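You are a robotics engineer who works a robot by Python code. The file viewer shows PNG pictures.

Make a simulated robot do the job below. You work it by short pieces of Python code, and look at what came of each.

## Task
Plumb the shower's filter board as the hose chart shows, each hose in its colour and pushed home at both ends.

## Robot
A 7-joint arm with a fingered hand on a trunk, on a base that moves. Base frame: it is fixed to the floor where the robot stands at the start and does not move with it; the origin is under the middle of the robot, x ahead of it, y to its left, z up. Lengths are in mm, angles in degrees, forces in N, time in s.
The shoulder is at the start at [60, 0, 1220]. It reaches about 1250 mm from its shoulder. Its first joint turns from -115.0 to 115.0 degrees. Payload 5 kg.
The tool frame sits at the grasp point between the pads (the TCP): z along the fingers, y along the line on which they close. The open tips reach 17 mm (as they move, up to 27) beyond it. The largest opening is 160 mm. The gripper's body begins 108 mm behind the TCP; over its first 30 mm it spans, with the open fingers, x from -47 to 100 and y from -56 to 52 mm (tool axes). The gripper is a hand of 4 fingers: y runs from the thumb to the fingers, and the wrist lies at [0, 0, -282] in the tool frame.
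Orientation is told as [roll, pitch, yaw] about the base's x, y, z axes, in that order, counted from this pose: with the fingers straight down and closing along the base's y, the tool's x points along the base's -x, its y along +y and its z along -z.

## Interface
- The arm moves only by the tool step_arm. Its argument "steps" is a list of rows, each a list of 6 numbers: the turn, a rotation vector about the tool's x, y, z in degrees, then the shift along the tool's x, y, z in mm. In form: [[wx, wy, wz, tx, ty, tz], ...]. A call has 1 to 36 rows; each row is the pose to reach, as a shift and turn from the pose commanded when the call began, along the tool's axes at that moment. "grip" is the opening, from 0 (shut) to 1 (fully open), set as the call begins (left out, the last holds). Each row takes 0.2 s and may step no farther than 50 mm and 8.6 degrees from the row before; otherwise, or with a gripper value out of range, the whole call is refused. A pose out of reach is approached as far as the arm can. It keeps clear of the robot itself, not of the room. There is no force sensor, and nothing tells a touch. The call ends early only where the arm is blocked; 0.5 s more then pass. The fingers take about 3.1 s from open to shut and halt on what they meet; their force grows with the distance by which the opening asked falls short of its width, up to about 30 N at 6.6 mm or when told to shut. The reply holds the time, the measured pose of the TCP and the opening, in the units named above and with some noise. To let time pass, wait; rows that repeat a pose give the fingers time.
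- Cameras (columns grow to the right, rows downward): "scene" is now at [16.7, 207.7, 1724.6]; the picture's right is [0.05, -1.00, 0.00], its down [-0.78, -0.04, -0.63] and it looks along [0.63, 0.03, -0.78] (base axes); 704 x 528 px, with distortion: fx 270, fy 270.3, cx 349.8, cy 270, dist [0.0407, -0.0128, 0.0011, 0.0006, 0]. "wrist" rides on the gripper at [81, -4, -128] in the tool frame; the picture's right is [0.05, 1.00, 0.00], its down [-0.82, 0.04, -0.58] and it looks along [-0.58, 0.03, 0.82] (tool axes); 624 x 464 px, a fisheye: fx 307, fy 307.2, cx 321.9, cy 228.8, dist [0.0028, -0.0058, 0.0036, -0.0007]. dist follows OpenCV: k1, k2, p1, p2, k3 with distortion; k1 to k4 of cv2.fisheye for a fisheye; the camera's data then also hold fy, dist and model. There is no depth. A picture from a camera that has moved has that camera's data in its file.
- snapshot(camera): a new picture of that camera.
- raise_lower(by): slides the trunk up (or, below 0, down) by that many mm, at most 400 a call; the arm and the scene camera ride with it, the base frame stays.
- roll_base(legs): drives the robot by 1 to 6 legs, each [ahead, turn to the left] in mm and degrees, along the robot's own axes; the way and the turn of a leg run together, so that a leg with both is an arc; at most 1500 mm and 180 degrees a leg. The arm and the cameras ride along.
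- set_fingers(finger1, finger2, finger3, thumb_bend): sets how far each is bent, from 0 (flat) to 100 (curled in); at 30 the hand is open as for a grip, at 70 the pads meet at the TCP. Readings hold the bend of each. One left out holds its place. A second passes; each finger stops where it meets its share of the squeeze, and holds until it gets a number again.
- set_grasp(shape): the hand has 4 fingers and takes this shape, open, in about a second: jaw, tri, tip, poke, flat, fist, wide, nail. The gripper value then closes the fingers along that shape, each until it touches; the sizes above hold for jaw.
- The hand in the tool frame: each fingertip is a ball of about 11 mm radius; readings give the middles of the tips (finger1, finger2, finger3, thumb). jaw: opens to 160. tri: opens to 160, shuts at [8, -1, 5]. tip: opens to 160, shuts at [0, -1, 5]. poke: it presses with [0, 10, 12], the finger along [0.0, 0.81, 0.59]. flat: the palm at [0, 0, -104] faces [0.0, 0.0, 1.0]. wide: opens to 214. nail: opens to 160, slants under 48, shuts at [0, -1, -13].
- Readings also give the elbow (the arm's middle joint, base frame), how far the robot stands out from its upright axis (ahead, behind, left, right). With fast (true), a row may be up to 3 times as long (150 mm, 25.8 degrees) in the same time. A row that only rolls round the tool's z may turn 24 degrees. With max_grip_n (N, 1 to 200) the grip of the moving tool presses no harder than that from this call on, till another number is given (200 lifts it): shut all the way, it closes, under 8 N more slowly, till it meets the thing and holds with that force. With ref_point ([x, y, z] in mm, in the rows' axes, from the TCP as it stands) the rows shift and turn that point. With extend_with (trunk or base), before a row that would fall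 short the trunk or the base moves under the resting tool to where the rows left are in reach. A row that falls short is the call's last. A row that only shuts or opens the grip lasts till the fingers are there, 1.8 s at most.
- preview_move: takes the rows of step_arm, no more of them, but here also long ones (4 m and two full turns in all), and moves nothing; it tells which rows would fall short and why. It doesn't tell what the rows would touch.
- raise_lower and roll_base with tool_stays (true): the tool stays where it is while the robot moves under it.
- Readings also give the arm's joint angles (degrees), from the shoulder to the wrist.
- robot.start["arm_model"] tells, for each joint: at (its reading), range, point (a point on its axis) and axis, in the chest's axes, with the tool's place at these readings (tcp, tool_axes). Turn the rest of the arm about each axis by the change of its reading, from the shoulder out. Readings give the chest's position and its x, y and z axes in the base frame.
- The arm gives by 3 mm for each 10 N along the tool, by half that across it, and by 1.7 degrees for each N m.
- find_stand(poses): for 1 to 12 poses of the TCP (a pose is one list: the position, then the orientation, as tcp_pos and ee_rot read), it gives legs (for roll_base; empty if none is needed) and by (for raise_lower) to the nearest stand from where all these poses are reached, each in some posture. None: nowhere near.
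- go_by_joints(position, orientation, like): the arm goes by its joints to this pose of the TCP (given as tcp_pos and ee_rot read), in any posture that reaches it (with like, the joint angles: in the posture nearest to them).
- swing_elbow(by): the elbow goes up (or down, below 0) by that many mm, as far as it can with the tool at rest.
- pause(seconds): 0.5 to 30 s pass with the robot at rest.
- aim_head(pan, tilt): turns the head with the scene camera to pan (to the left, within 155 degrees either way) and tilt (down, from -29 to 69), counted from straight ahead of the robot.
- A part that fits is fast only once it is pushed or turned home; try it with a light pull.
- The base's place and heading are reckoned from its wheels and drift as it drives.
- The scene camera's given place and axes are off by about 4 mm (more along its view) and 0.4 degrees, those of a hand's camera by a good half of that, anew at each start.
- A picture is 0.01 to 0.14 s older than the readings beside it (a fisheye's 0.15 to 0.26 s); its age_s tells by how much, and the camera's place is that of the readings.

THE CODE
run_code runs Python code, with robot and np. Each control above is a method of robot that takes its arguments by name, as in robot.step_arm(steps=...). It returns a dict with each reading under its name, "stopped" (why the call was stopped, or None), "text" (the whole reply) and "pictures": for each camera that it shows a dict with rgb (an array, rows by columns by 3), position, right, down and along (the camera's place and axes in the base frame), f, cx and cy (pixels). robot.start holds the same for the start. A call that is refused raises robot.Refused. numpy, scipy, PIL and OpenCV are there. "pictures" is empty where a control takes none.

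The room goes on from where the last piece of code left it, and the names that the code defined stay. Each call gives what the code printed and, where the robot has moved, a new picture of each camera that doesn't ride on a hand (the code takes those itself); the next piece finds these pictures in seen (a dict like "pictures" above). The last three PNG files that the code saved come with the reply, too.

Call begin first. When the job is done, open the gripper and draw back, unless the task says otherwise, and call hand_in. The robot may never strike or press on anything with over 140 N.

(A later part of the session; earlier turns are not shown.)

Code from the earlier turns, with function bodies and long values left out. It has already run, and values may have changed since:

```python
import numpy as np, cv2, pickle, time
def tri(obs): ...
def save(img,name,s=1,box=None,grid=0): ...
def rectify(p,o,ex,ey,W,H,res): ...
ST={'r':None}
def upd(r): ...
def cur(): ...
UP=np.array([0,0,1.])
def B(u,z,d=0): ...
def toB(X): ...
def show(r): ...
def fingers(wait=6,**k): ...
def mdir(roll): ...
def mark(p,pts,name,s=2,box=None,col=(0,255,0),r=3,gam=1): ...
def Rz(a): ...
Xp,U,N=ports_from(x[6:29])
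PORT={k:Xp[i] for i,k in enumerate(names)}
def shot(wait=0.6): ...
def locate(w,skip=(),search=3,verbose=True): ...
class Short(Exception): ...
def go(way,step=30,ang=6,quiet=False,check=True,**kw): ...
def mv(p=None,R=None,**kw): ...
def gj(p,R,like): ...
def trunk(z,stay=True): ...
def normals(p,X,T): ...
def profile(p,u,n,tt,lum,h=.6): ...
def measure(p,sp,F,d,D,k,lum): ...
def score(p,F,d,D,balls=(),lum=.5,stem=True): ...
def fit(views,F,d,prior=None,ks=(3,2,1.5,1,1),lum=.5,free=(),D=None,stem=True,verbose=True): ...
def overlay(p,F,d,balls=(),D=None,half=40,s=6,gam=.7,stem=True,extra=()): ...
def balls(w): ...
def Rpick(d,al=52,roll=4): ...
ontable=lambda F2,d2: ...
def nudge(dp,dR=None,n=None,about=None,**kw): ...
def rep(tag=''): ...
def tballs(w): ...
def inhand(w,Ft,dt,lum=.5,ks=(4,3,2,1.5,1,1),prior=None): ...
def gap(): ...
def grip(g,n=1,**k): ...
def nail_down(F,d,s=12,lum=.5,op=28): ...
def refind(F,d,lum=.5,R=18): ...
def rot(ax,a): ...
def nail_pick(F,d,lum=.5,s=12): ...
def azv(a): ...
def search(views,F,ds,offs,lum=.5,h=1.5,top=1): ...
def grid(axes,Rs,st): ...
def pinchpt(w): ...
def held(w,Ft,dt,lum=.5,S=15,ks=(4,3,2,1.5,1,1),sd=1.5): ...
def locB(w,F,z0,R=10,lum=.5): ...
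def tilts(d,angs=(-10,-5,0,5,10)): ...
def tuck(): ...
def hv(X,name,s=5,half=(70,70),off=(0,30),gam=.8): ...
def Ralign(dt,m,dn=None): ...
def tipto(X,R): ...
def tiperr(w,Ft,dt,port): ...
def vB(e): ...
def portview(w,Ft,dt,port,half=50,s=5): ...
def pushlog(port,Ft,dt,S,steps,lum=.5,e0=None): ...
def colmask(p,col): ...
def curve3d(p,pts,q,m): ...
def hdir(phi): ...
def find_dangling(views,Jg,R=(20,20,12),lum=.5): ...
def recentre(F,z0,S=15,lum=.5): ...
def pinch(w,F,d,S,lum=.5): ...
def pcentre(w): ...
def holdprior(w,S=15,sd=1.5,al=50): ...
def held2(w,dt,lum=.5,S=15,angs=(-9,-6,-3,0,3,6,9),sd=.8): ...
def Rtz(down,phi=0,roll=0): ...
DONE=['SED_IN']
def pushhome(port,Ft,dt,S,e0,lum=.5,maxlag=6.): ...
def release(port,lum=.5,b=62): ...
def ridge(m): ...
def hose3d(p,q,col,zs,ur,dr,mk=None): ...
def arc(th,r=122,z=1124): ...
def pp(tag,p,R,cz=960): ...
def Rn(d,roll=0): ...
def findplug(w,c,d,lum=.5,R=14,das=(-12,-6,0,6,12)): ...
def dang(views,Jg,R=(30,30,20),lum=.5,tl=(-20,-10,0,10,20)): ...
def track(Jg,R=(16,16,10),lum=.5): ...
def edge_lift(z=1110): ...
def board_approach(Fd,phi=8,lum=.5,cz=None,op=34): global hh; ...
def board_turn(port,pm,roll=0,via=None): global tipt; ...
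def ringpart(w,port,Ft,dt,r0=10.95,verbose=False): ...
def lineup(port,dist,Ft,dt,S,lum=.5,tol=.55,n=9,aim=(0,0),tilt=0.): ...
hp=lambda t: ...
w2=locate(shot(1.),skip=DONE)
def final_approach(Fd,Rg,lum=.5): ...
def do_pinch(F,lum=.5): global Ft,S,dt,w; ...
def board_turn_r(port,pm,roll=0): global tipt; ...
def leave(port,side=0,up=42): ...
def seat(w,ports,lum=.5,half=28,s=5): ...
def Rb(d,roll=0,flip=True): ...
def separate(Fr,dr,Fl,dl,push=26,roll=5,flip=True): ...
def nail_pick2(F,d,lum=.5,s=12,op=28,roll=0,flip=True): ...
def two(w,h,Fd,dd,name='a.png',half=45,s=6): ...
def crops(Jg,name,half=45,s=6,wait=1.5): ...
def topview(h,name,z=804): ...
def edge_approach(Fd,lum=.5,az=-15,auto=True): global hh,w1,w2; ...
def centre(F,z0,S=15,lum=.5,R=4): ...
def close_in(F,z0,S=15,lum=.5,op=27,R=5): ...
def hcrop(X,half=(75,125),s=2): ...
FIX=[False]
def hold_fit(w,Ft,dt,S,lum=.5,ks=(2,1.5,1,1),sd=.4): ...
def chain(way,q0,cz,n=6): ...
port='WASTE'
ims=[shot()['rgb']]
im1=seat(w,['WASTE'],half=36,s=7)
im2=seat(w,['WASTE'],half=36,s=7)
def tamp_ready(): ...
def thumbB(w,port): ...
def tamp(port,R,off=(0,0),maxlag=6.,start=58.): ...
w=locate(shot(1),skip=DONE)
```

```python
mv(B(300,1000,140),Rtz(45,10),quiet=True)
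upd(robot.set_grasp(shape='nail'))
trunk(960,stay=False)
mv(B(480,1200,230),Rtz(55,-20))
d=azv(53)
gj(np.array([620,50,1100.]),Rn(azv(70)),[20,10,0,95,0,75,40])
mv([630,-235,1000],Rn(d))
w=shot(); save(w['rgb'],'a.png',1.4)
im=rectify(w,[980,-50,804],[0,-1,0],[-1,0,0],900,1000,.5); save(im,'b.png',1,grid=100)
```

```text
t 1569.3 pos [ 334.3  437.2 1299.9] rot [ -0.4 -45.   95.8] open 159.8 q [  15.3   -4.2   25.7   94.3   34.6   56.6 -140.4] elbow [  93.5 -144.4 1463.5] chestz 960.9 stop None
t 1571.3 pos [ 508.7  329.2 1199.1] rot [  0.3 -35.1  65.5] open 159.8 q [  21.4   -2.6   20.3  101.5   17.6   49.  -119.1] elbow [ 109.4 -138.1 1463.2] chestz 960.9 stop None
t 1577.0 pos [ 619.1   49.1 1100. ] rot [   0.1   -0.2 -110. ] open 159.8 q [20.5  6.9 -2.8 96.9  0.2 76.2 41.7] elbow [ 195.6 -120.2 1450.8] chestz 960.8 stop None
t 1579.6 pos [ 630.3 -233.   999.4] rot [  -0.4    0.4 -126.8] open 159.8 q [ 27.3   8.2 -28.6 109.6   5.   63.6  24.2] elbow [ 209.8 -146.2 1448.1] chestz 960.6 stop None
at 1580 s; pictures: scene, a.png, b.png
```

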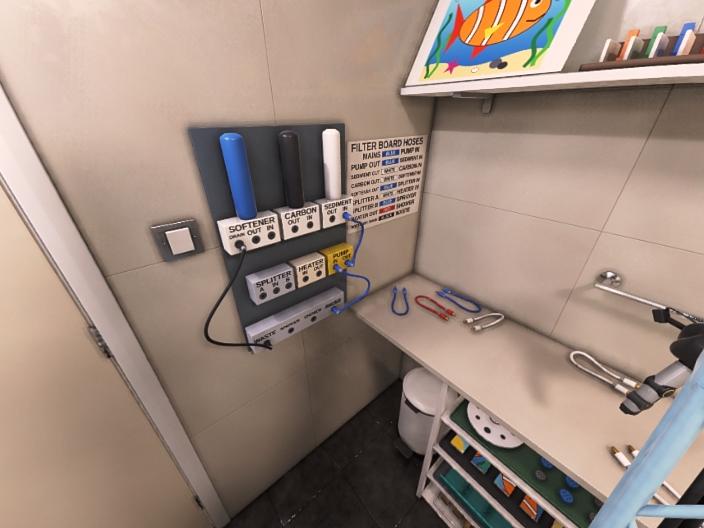

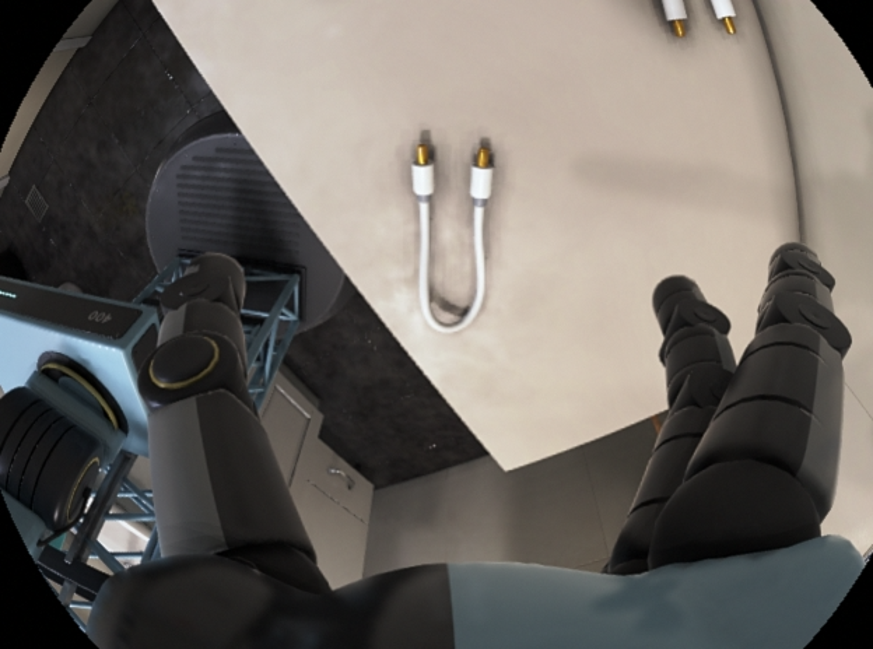

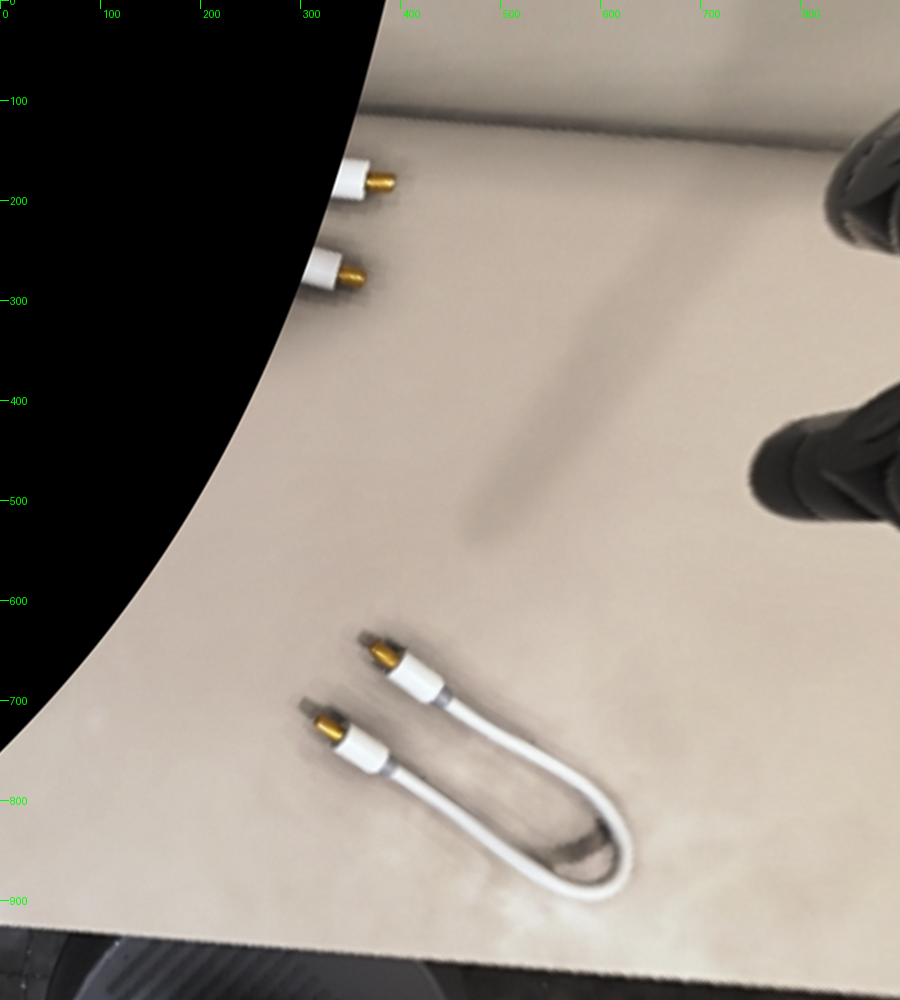

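```python
SWIVEL[0]=False
mv([626,-245,890],Rn(d),quiet=True)
w=shot(); Fr,dr=findplug(w,[641,-258],d,lum=1.2,R=10); Fl,dl=findplug(w,[605,-231],d,lum=1.2,R=10)
save(np.hstack([overlay(w,Fr,dr,balls(w),gam=1.3),overlay(w,Fl,dl,balls(w),gam=1.3)]),'c.png')
im=separate(Fr,dr,Fl,dl,push=28,roll=5)
mv(np.r_[(Fr-12*dr)[:2],870],Rn(dr),quiet=True)
w=shot(); Fr,dr=findplug(w,Fr-11.6*dr,dr,lum=1.2,R=10); Fl,dl=findplug(w,Fl-11.6*dl+np.cross(UP,dl)*25,Rz(12)@dl,lum=1.2,R=16)
save(np.hstack([im,mark(w,[Fr,Fl],None,1)]),'b.png',1.1); sep=np.linalg.norm(Fr-12*dr-Fl+12*dl); print('sep',sep)
```

```text
fit F [ 649.34 -247.13  807.53] d [0.6, 0.8, 0.029] n 140 med px 0.347 {}
   score 6.9 az 53.1
fit F [ 613.75 -219.58  807.75] d [0.565, 0.825, 0.02] n 140 med px 0.356 {}
   score 6.7 az 55.6
thumb [ 626.03 -243.92  815.93] want [ 625.14 -242.29  815.5 ]
fit F [ 649.46 -246.61  808.09] d [0.609, 0.793, 0.008] n 140 med px 0.408 {}
   score 6.5 az 52.5
fit F [ 588.34 -210.04  808.34] d [0.341, 0.94, 0.018] n 140 med px 0.484 {}
   score 7.6 az 70.1
sep 67.55022505969018
at 1591 s; pictures: scene, c.png, b.png
```

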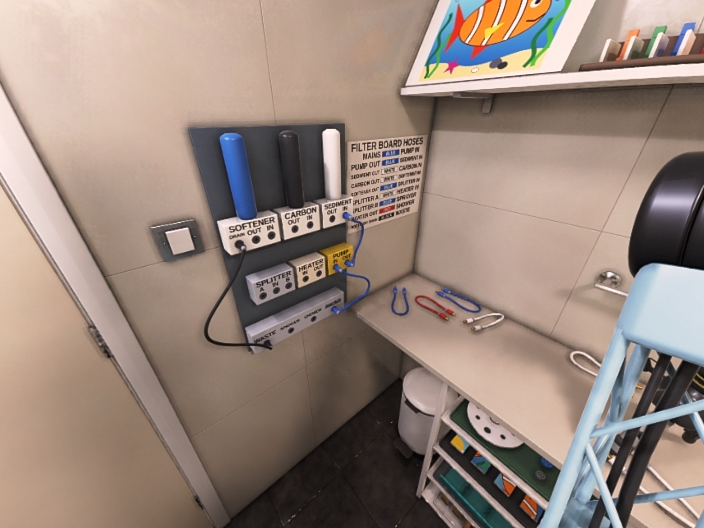

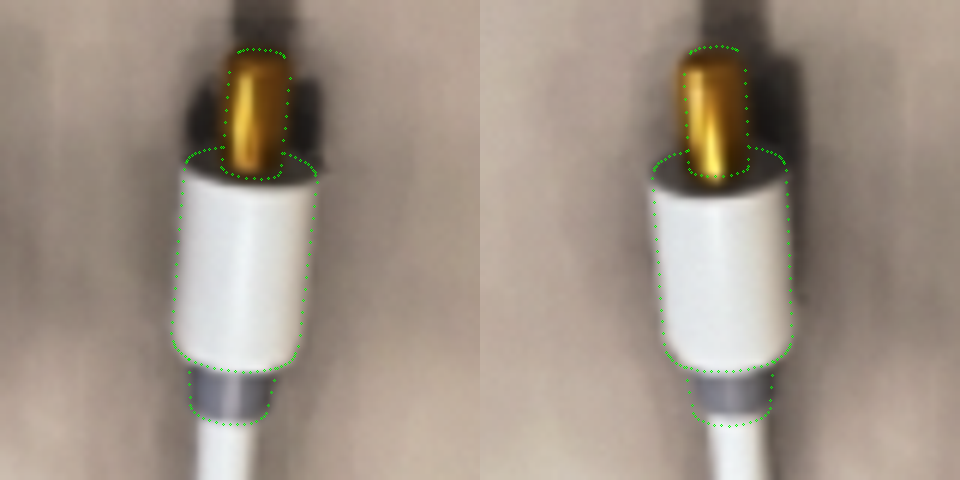

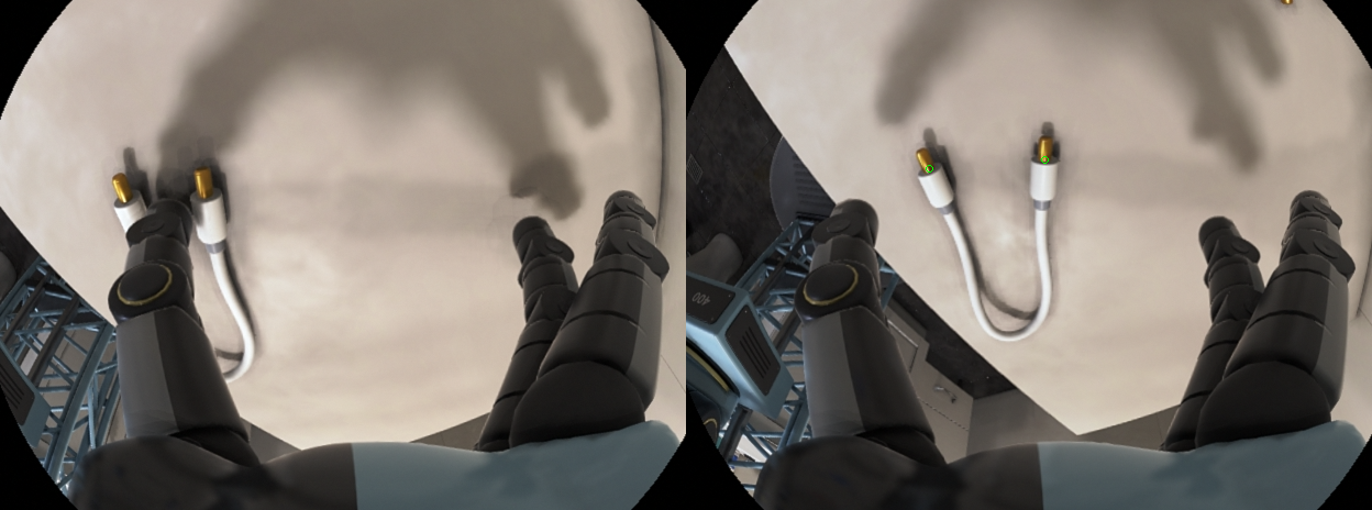

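```python
Fn,dn_=nail_pick2(Fr,dr,lum=1.2)
p0,Rc=cur()
go([(p0+[5,5,50],Rc),(p0+[20,20,150],Rc)],step=12,quiet=True)
if gap()<27: raise Short('lost')
go([(np.array([660,0,990.]),Rn(azv(85))),(np.array([620,250,990.]),Rn(azv(120))),(B(545,980,200),Rn(azv(125)))],step=16,ang=4)
SWIVEL[0]=True
w,h=crops(B(515,900,265),'b.png',half=60,s=4.5); save(w['rgb'],'c.png',1.2)
```

```text
fit F [ 650.75 -246.04  808.06] d [0.604, 0.797, 0.017] n 138 med px 0.366 {}
 pinch [ 644.88 -255.15  793.63] f2 [ 663.57 -269.95  811.32] th [ 623.6  -238.74  813.33] f1 814.0 [1.0, 68.0, 1.0, 53.0]
nail 8.6 [27.0, 74.0, 27.0, 57.0] [[29.3, 95.2, 3.8], [-0.2, 13.3, -12.3], [-30.0, 94.8, 3.7], [0.6, -18.3, -13.4]]
fit F [ 11.81  -2.4  -14.17] d [0.994, -0.002, -0.113] n 106 med px 0.199 {}
t 1618.6 pos [574.7 355.6 979.6] rot [  0.    0.  -55.2] open 130.1 q [-12.4  26.5 -14.3  85.5   6.8  68.9   7.5] elbow [ 247.7   54.4 1391.6] chestz 959.5 stop None
at 1620 s; pictures: scene, a.png, b.png, c.png
```

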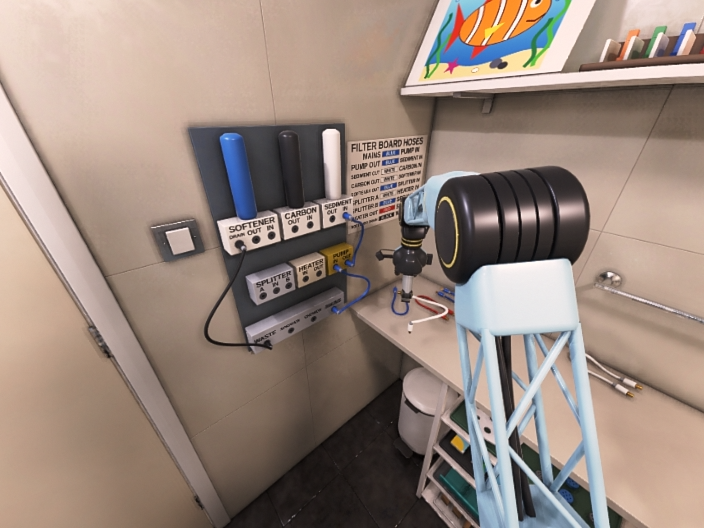

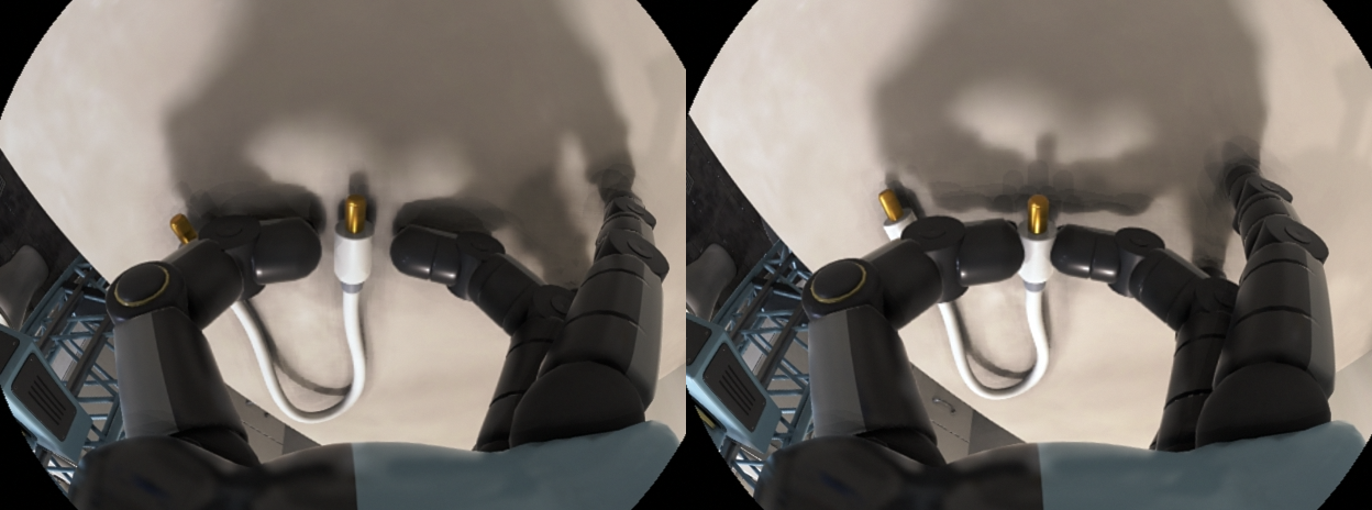

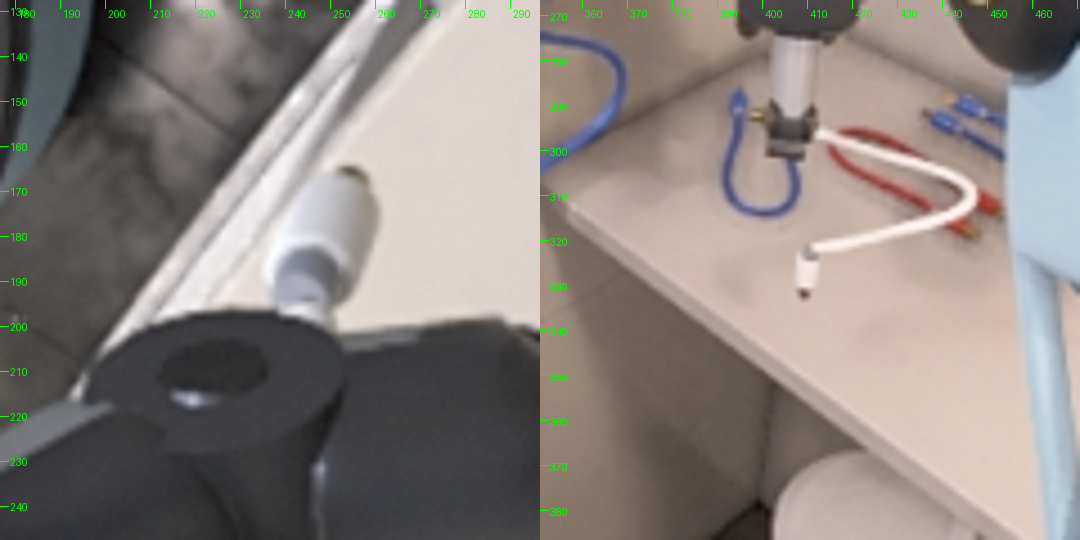

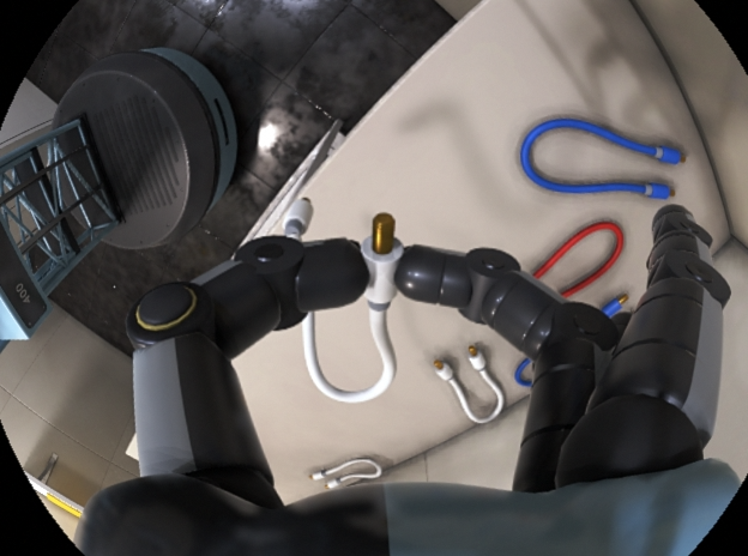

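```python
J,res=tri([(w,(243.5,194)),(h,(410.5,322))]); rel_=J-w['tcp']; print(toB(J),res,rel_@azv(125),rel_@azv(215),rel_[2])
az=112; R1=Rn(azv(az)); off=Rz(az-125)@rel_; u0=494-off@U; print('hand u',u0)
go([(B(u0,960,205),R1),(B(u0,845,205),R1)],step=10)
w,h=crops(B(492,800,205-off@N),'b.png',half=60,s=4.5); topview(h,'c.png'); save(w['rgb'],'a.png',1.2)
```

```text
[518.68 916.21 255.4 ] [0.49 0.11] -25.251320842371562 55.74995979579964 -62.876933615367875
hand u 532.5679558503653
t 1623.7 pos [561.4 351.6 844.2] rot [  0.    0.1 -67.8] open 130.2 q [-14.7  31.8 -16.3  95.6  10.6  54.   17.6] elbow [ 259.3   90.7 1362. ] chestz 959.9 stop None
at 1625 s; pictures: scene, b.png, c.png, a.png
```

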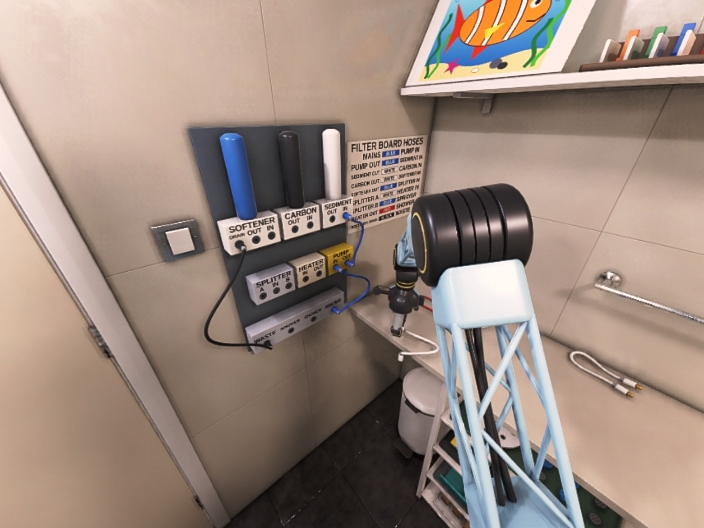

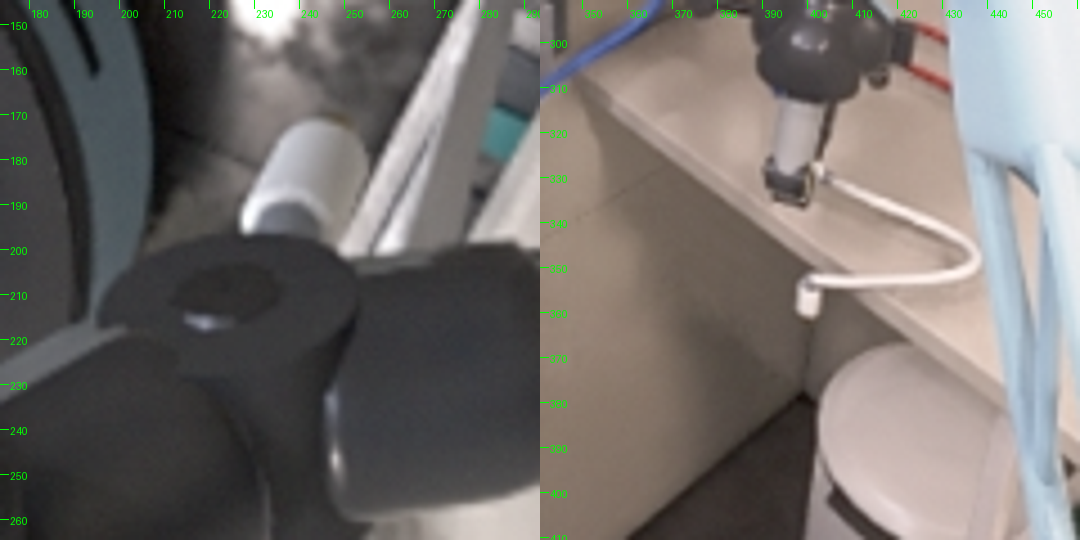

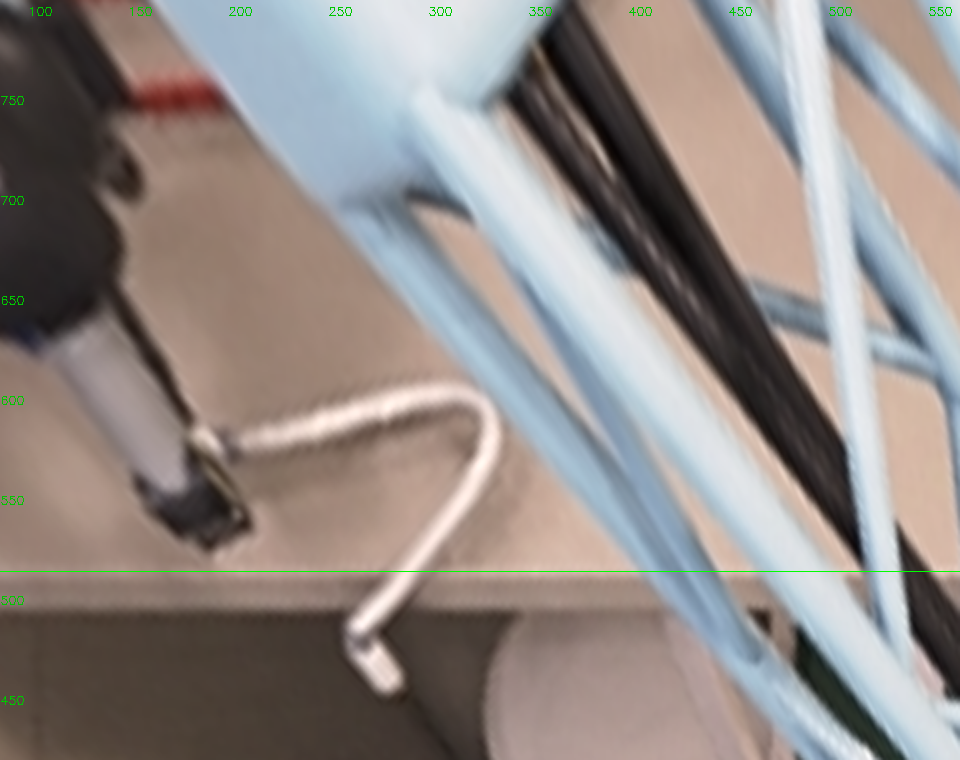

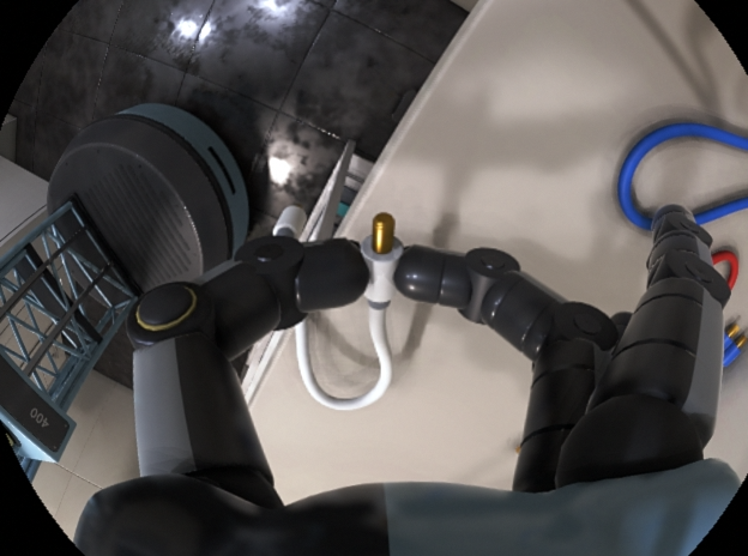

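```python
w,h,Fd,dd=track(B(488,795,248),R=(10,10,8),lum=1.2); rel_=Fd-32*dd-w['tcp']; print(rel_@azv(az),rel_@azv(az+90),rel_[2])
b=toB(w['tcp']); az2=130; R1=Rn(azv(az2)); off=Rz(az2-az)@rel_; u0=497.5-off@U; print('hand u',u0)
go([(B(b[0],885,205),cur()[1]),(B(u0,885,205),R1),(B(u0,840,205),R1)],step=8,ang=3)
w,h,Fd,dd=track(B(497,797,205-off@N),R=(10,10,8),lum=1.2); two(w,h,Fd,dd); topview(h,'c.png'); save(w['rgb'],'b.png',1.2)
```

```text
fit F [517.99 309.05 764.26] d [0.018, 0.068, -0.998] n 170 med px 0.303 {}
score 9.2 F [491.73 764.26 250.98] joint [491.33 796.18 253.18] d [ 0.01 -0.07 -1.  ]
-24.95901565859539 58.522282029714745 -48.30753113983303
hand u 521.6757942557981
t 1630.3 pos [552.  354.6 841.4] rot [  0.    0.1 -50.4] open 130.0 q [-12.4  31.1 -12.   96.6   7.8  53.2   2.9] elbow [ 267.1   84.4 1365.4] chestz 959.9 stop None
fit F [522.94 299.58 771.03] d [-0.04, 0.01, -0.999] n 174 med px 0.203 {}
score 9.41 F [497.41 771.03 260.02] joint [498.72 803.   260.25] d [-0.04 -0.01 -1.  ]
at 1632 s; pictures: scene, a.png, c.png, b.png
```

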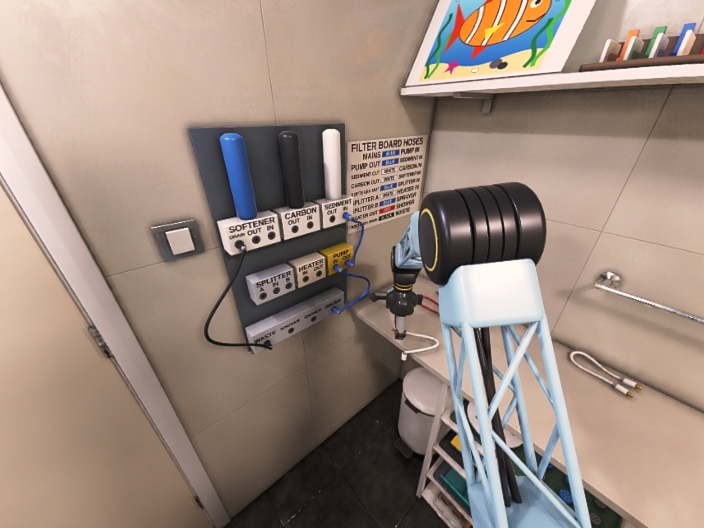

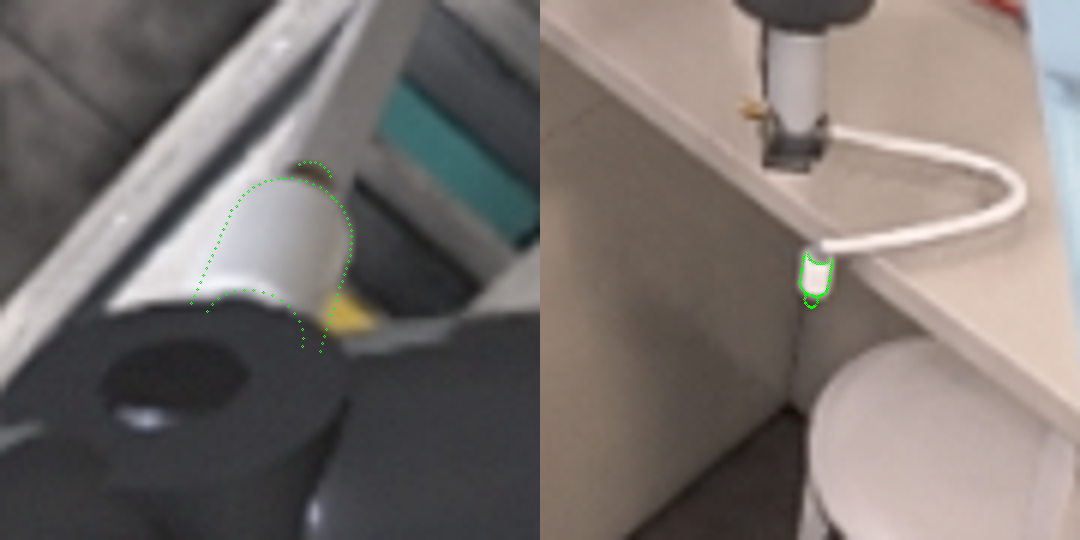

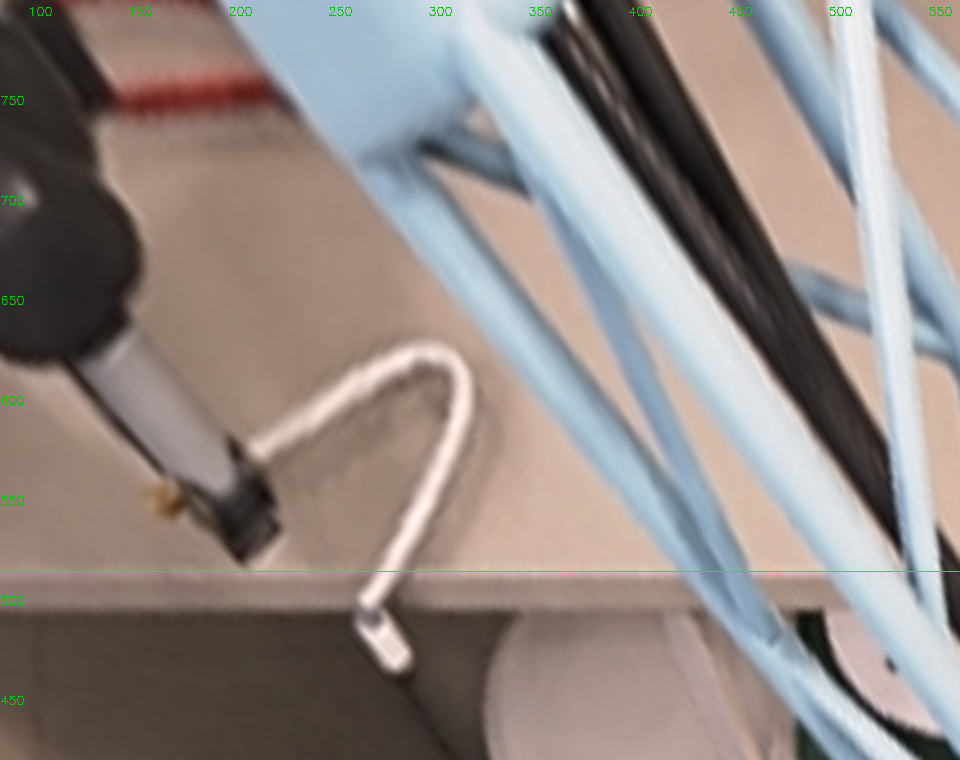

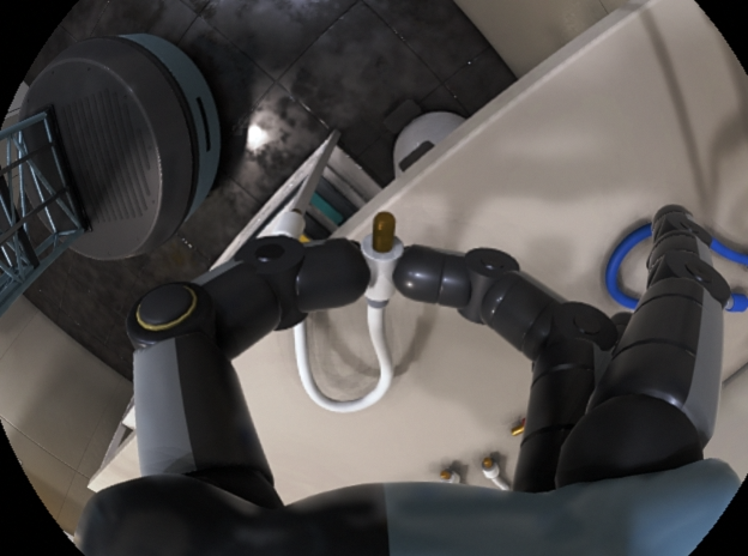

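```python
R2=Rn(azv(130),3)
go([(B(527,818,200),R2)],step=5)
w=shot(); nudge(vB([529-toB(w['tcp'])[0],801.5-w['tcp'][2],198-toB(w['tcp'])[2]]),n=4)
w,h=crops(Fd-32*dd,'a.png',half=60,s=4.5); topview(h,'c.png'); save(w['rgb'],'b.png',1.2); print(toB(w['tcp']))
```

```text
t 1633.2 pos [556.6 354.6 817.6] rot [  2.9  -0.2 -49.9] open 130.0 q [-12.4  31.7 -11.8  99.2   7.8  47.    2.3] elbow [ 267.4   86.  1362.3] chestz 959.9 stop None
[528.4  802.33 198.2 ]
at 1637 s; pictures: scene, a.png, c.png, b.png
```

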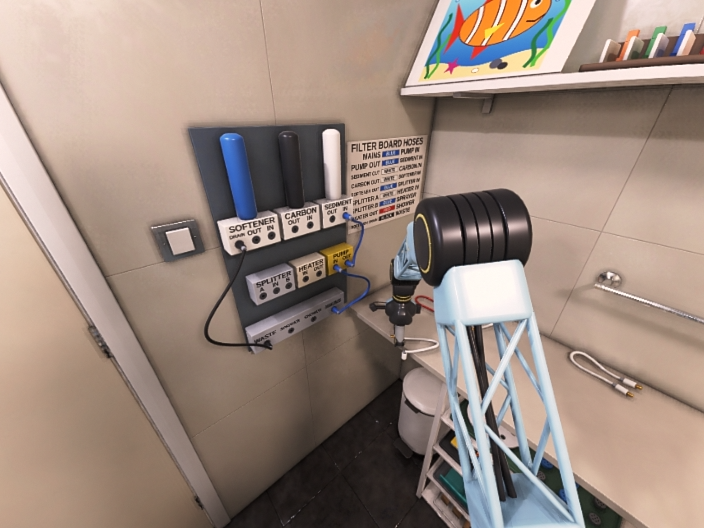

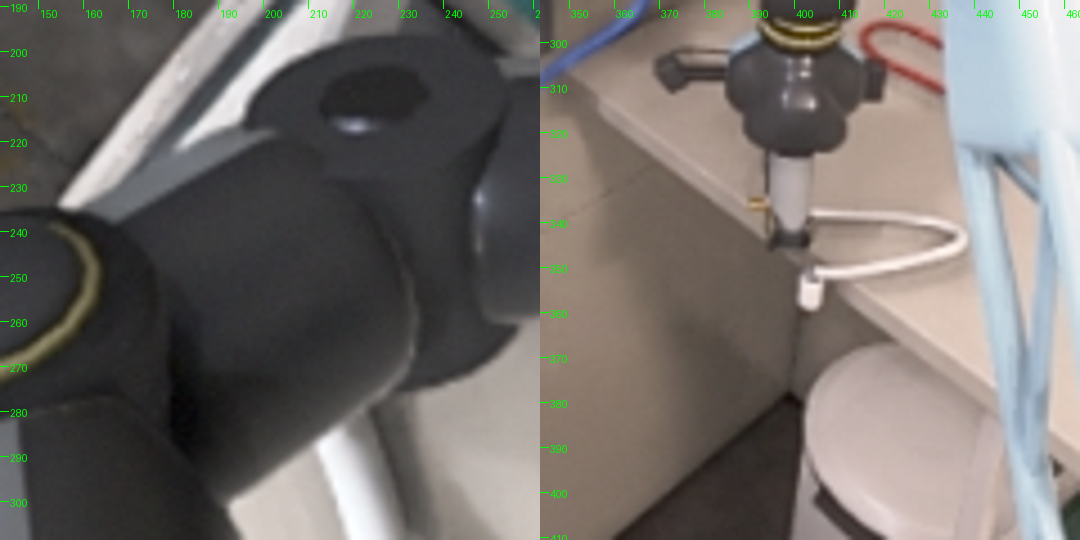

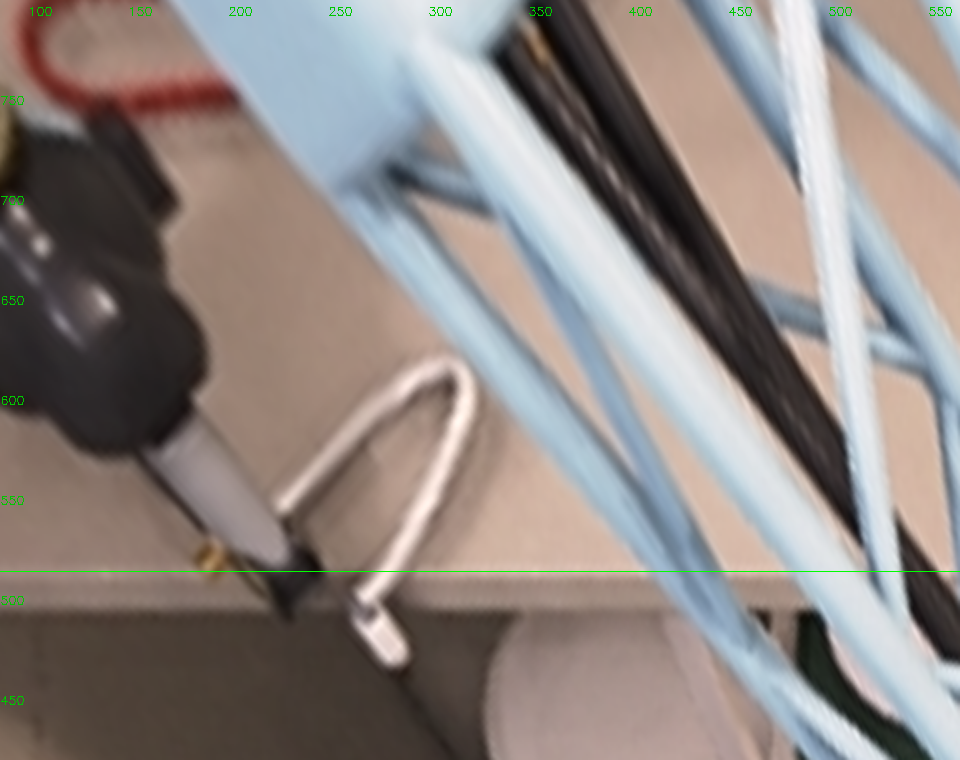

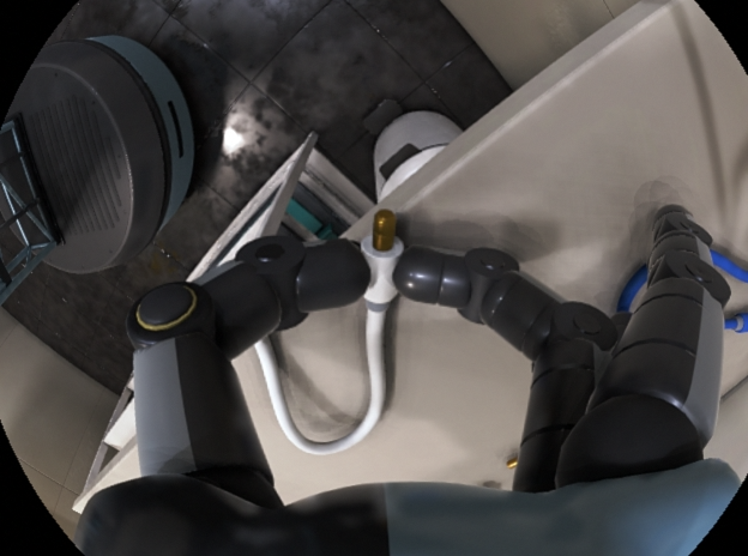

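```python
grip(22/160,3,max_grip_n=200); upd(robot.pause(seconds=1.5)); w1=shot()
nudge([0,0,25],n=5); nudge([0,0,55],n=2)
w,h,Fd,dd=track(Fd-32*dd,R=(10,10,8),lum=1.2); topview(h,'c.png'); save(np.hstack([w1['rgb'],w['rgb']]),'b.png',1.1); two(w,h,Fd,dd)
```

```text
fit F [523.82 300.51 772.78] d [0.002, 0.045, -0.999] n 168 med px 0.224 {}
score 9.61 F [498.22 772.78 259.03] joint [498.27 804.75 260.46] d [-0.   -0.04 -1.  ]
at 1644 s; pictures: scene, c.png, b.png, a.png
```

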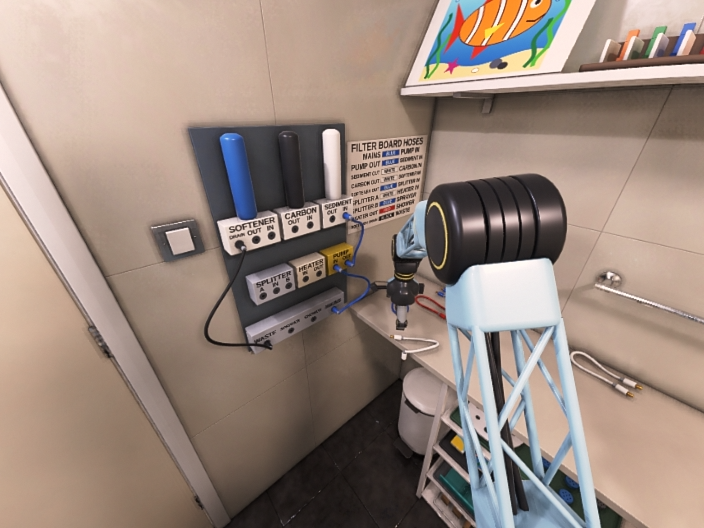

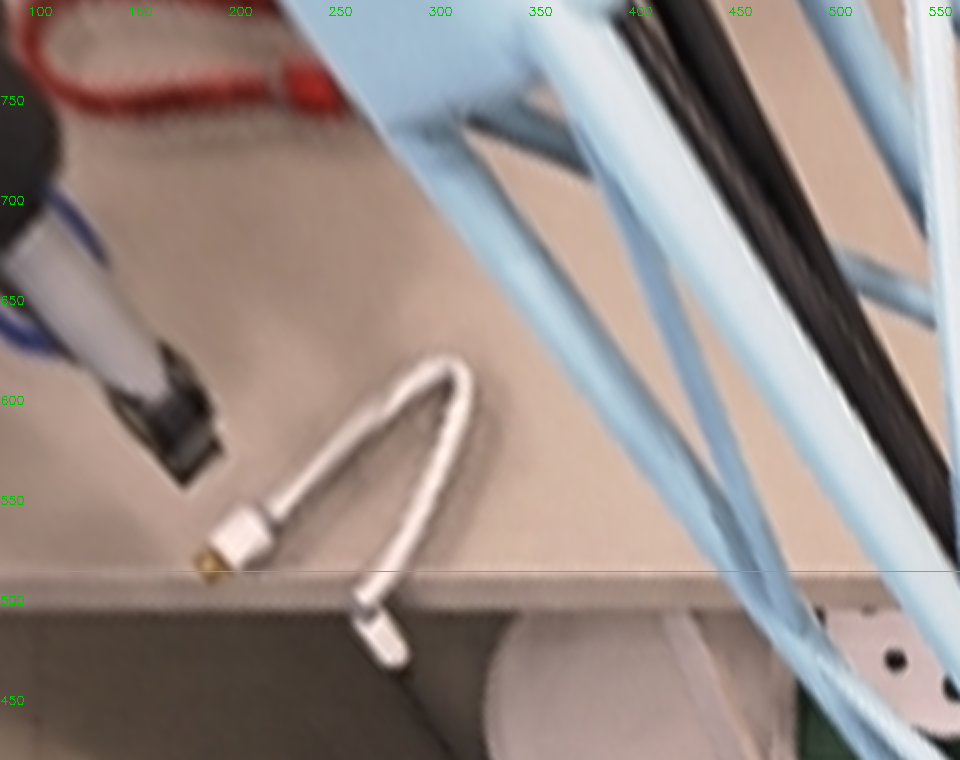

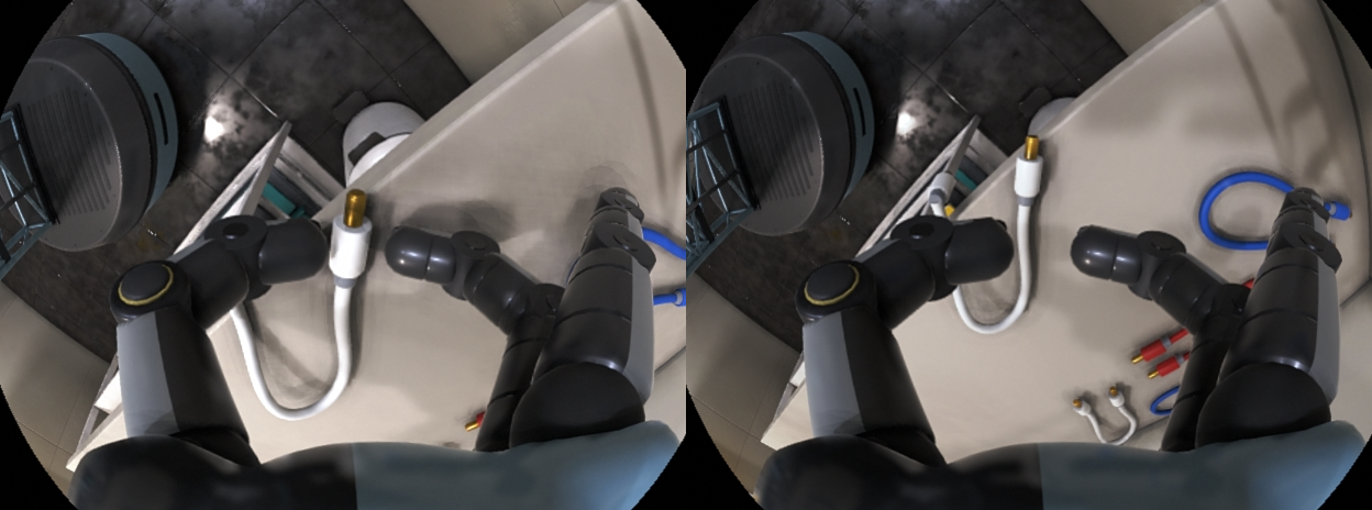

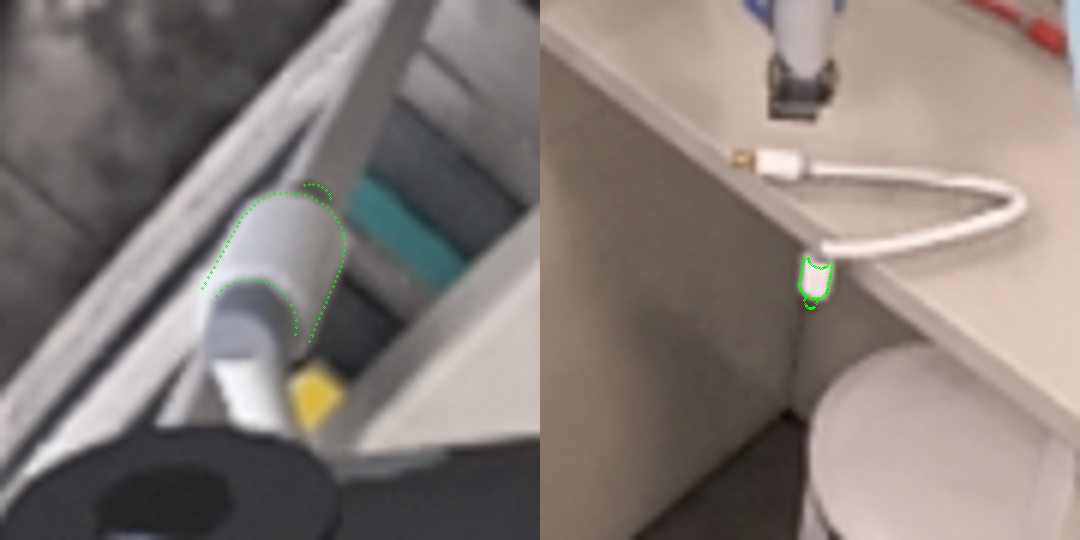

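```python
F=edge_approach(Fd,lum=1.2,az=-3)
```

```text
t 1653.1 pos [496.  303.2 961. ] rot [ 0.   0.3 60. ] open 37.1 q [ -0.5  16.9   4.7 101.9  -1.6  61.6 -98.9] elbow [ 227.8  -26.3 1424.6] chestz 959.5 stop None
t 1656.4 pos [513.5 301.6 903.4] rot [  0.1  45.3 176.9] open 37.1 q [  -2.9   18.    20.2  122.6  -73.1   50.8 -145.5] elbow [ 218.6   -7.9 1424.2] chestz 960.0 stop None
t 1659.7 pos [484.9 301.7 790.3] rot [  0.4  45.3 177.3] open 37.1 q [  -7.1   28.7   19.2  126.7  -85.3   51.5 -126.4] elbow [ 260.9   68.8 1375. ] chestz 960.0 stop None
fit F [522.49 301.39 777.51] d [-0.012, 0.007, -1.0] n 154 med px 0.33 {}
score 6.44 F [496.81 777.51 258.25]
at 1661 s; pictures: scene, a.png, b.png
```

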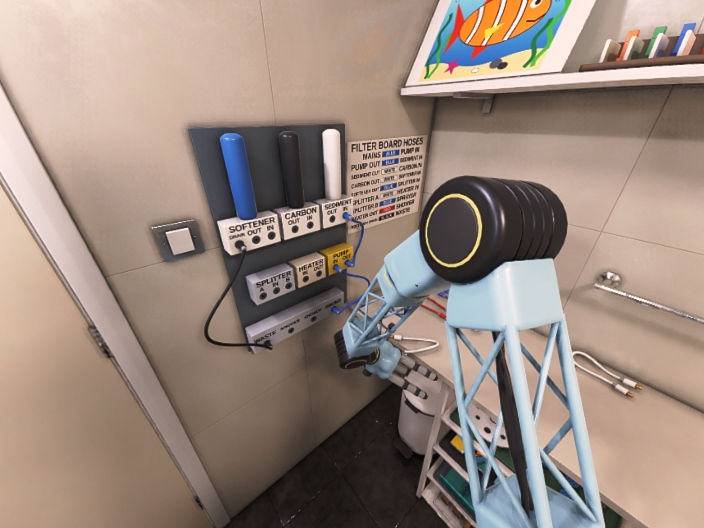

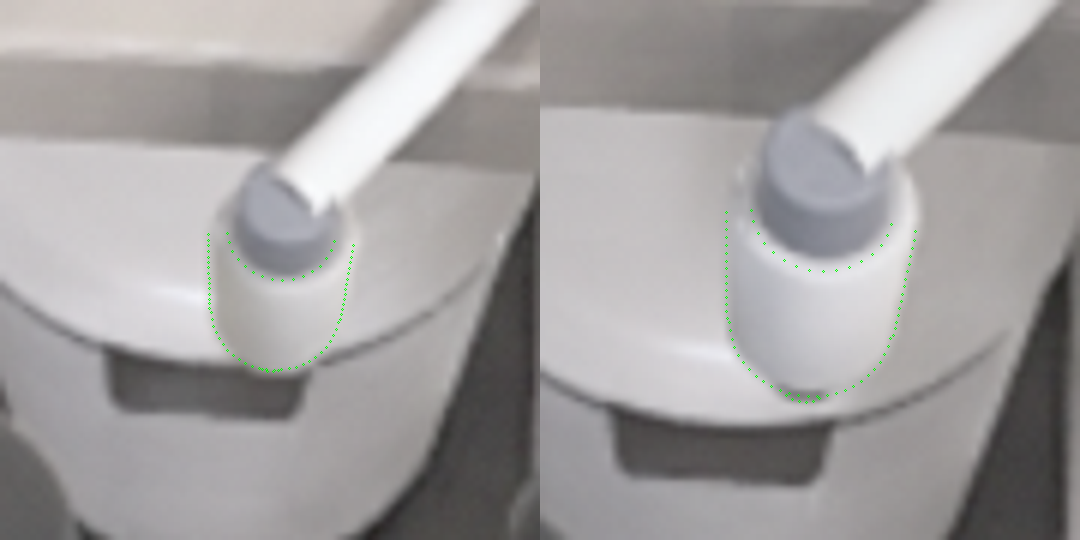

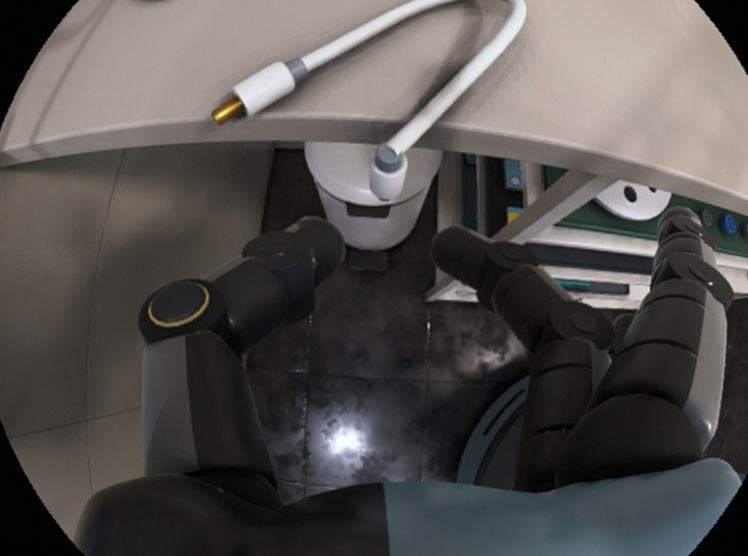

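```python
vs=[(v,balls(v)) for v in (w,w1,w2)]
for lum in (1.2,2.5):
    F_,d_,_=fit(vs,B(499,774,259),-UP,prior=lambda F2,d2:d2[:2]*300,ks=(2,1.5,1,1),lum=lum); print(toB(F_))
save(np.hstack([overlay(v,F_,-UP,balls(v),half=36,s=6,gam=1.5) for v in (w,w1,w2)]),'a.png')
```

```text
fit F [522.91 301.35 776.4 ] d [-0.009, 0.005, -1.0] n 232 med px 0.407 {}
[497.24 776.4  258.26]
fit F [522.9  301.35 776.4 ] d [-0.009, 0.005, -1.0] n 232 med px 0.481 {}
[497.23 776.4  258.26]
at 1661 s; pictures: a.png
```

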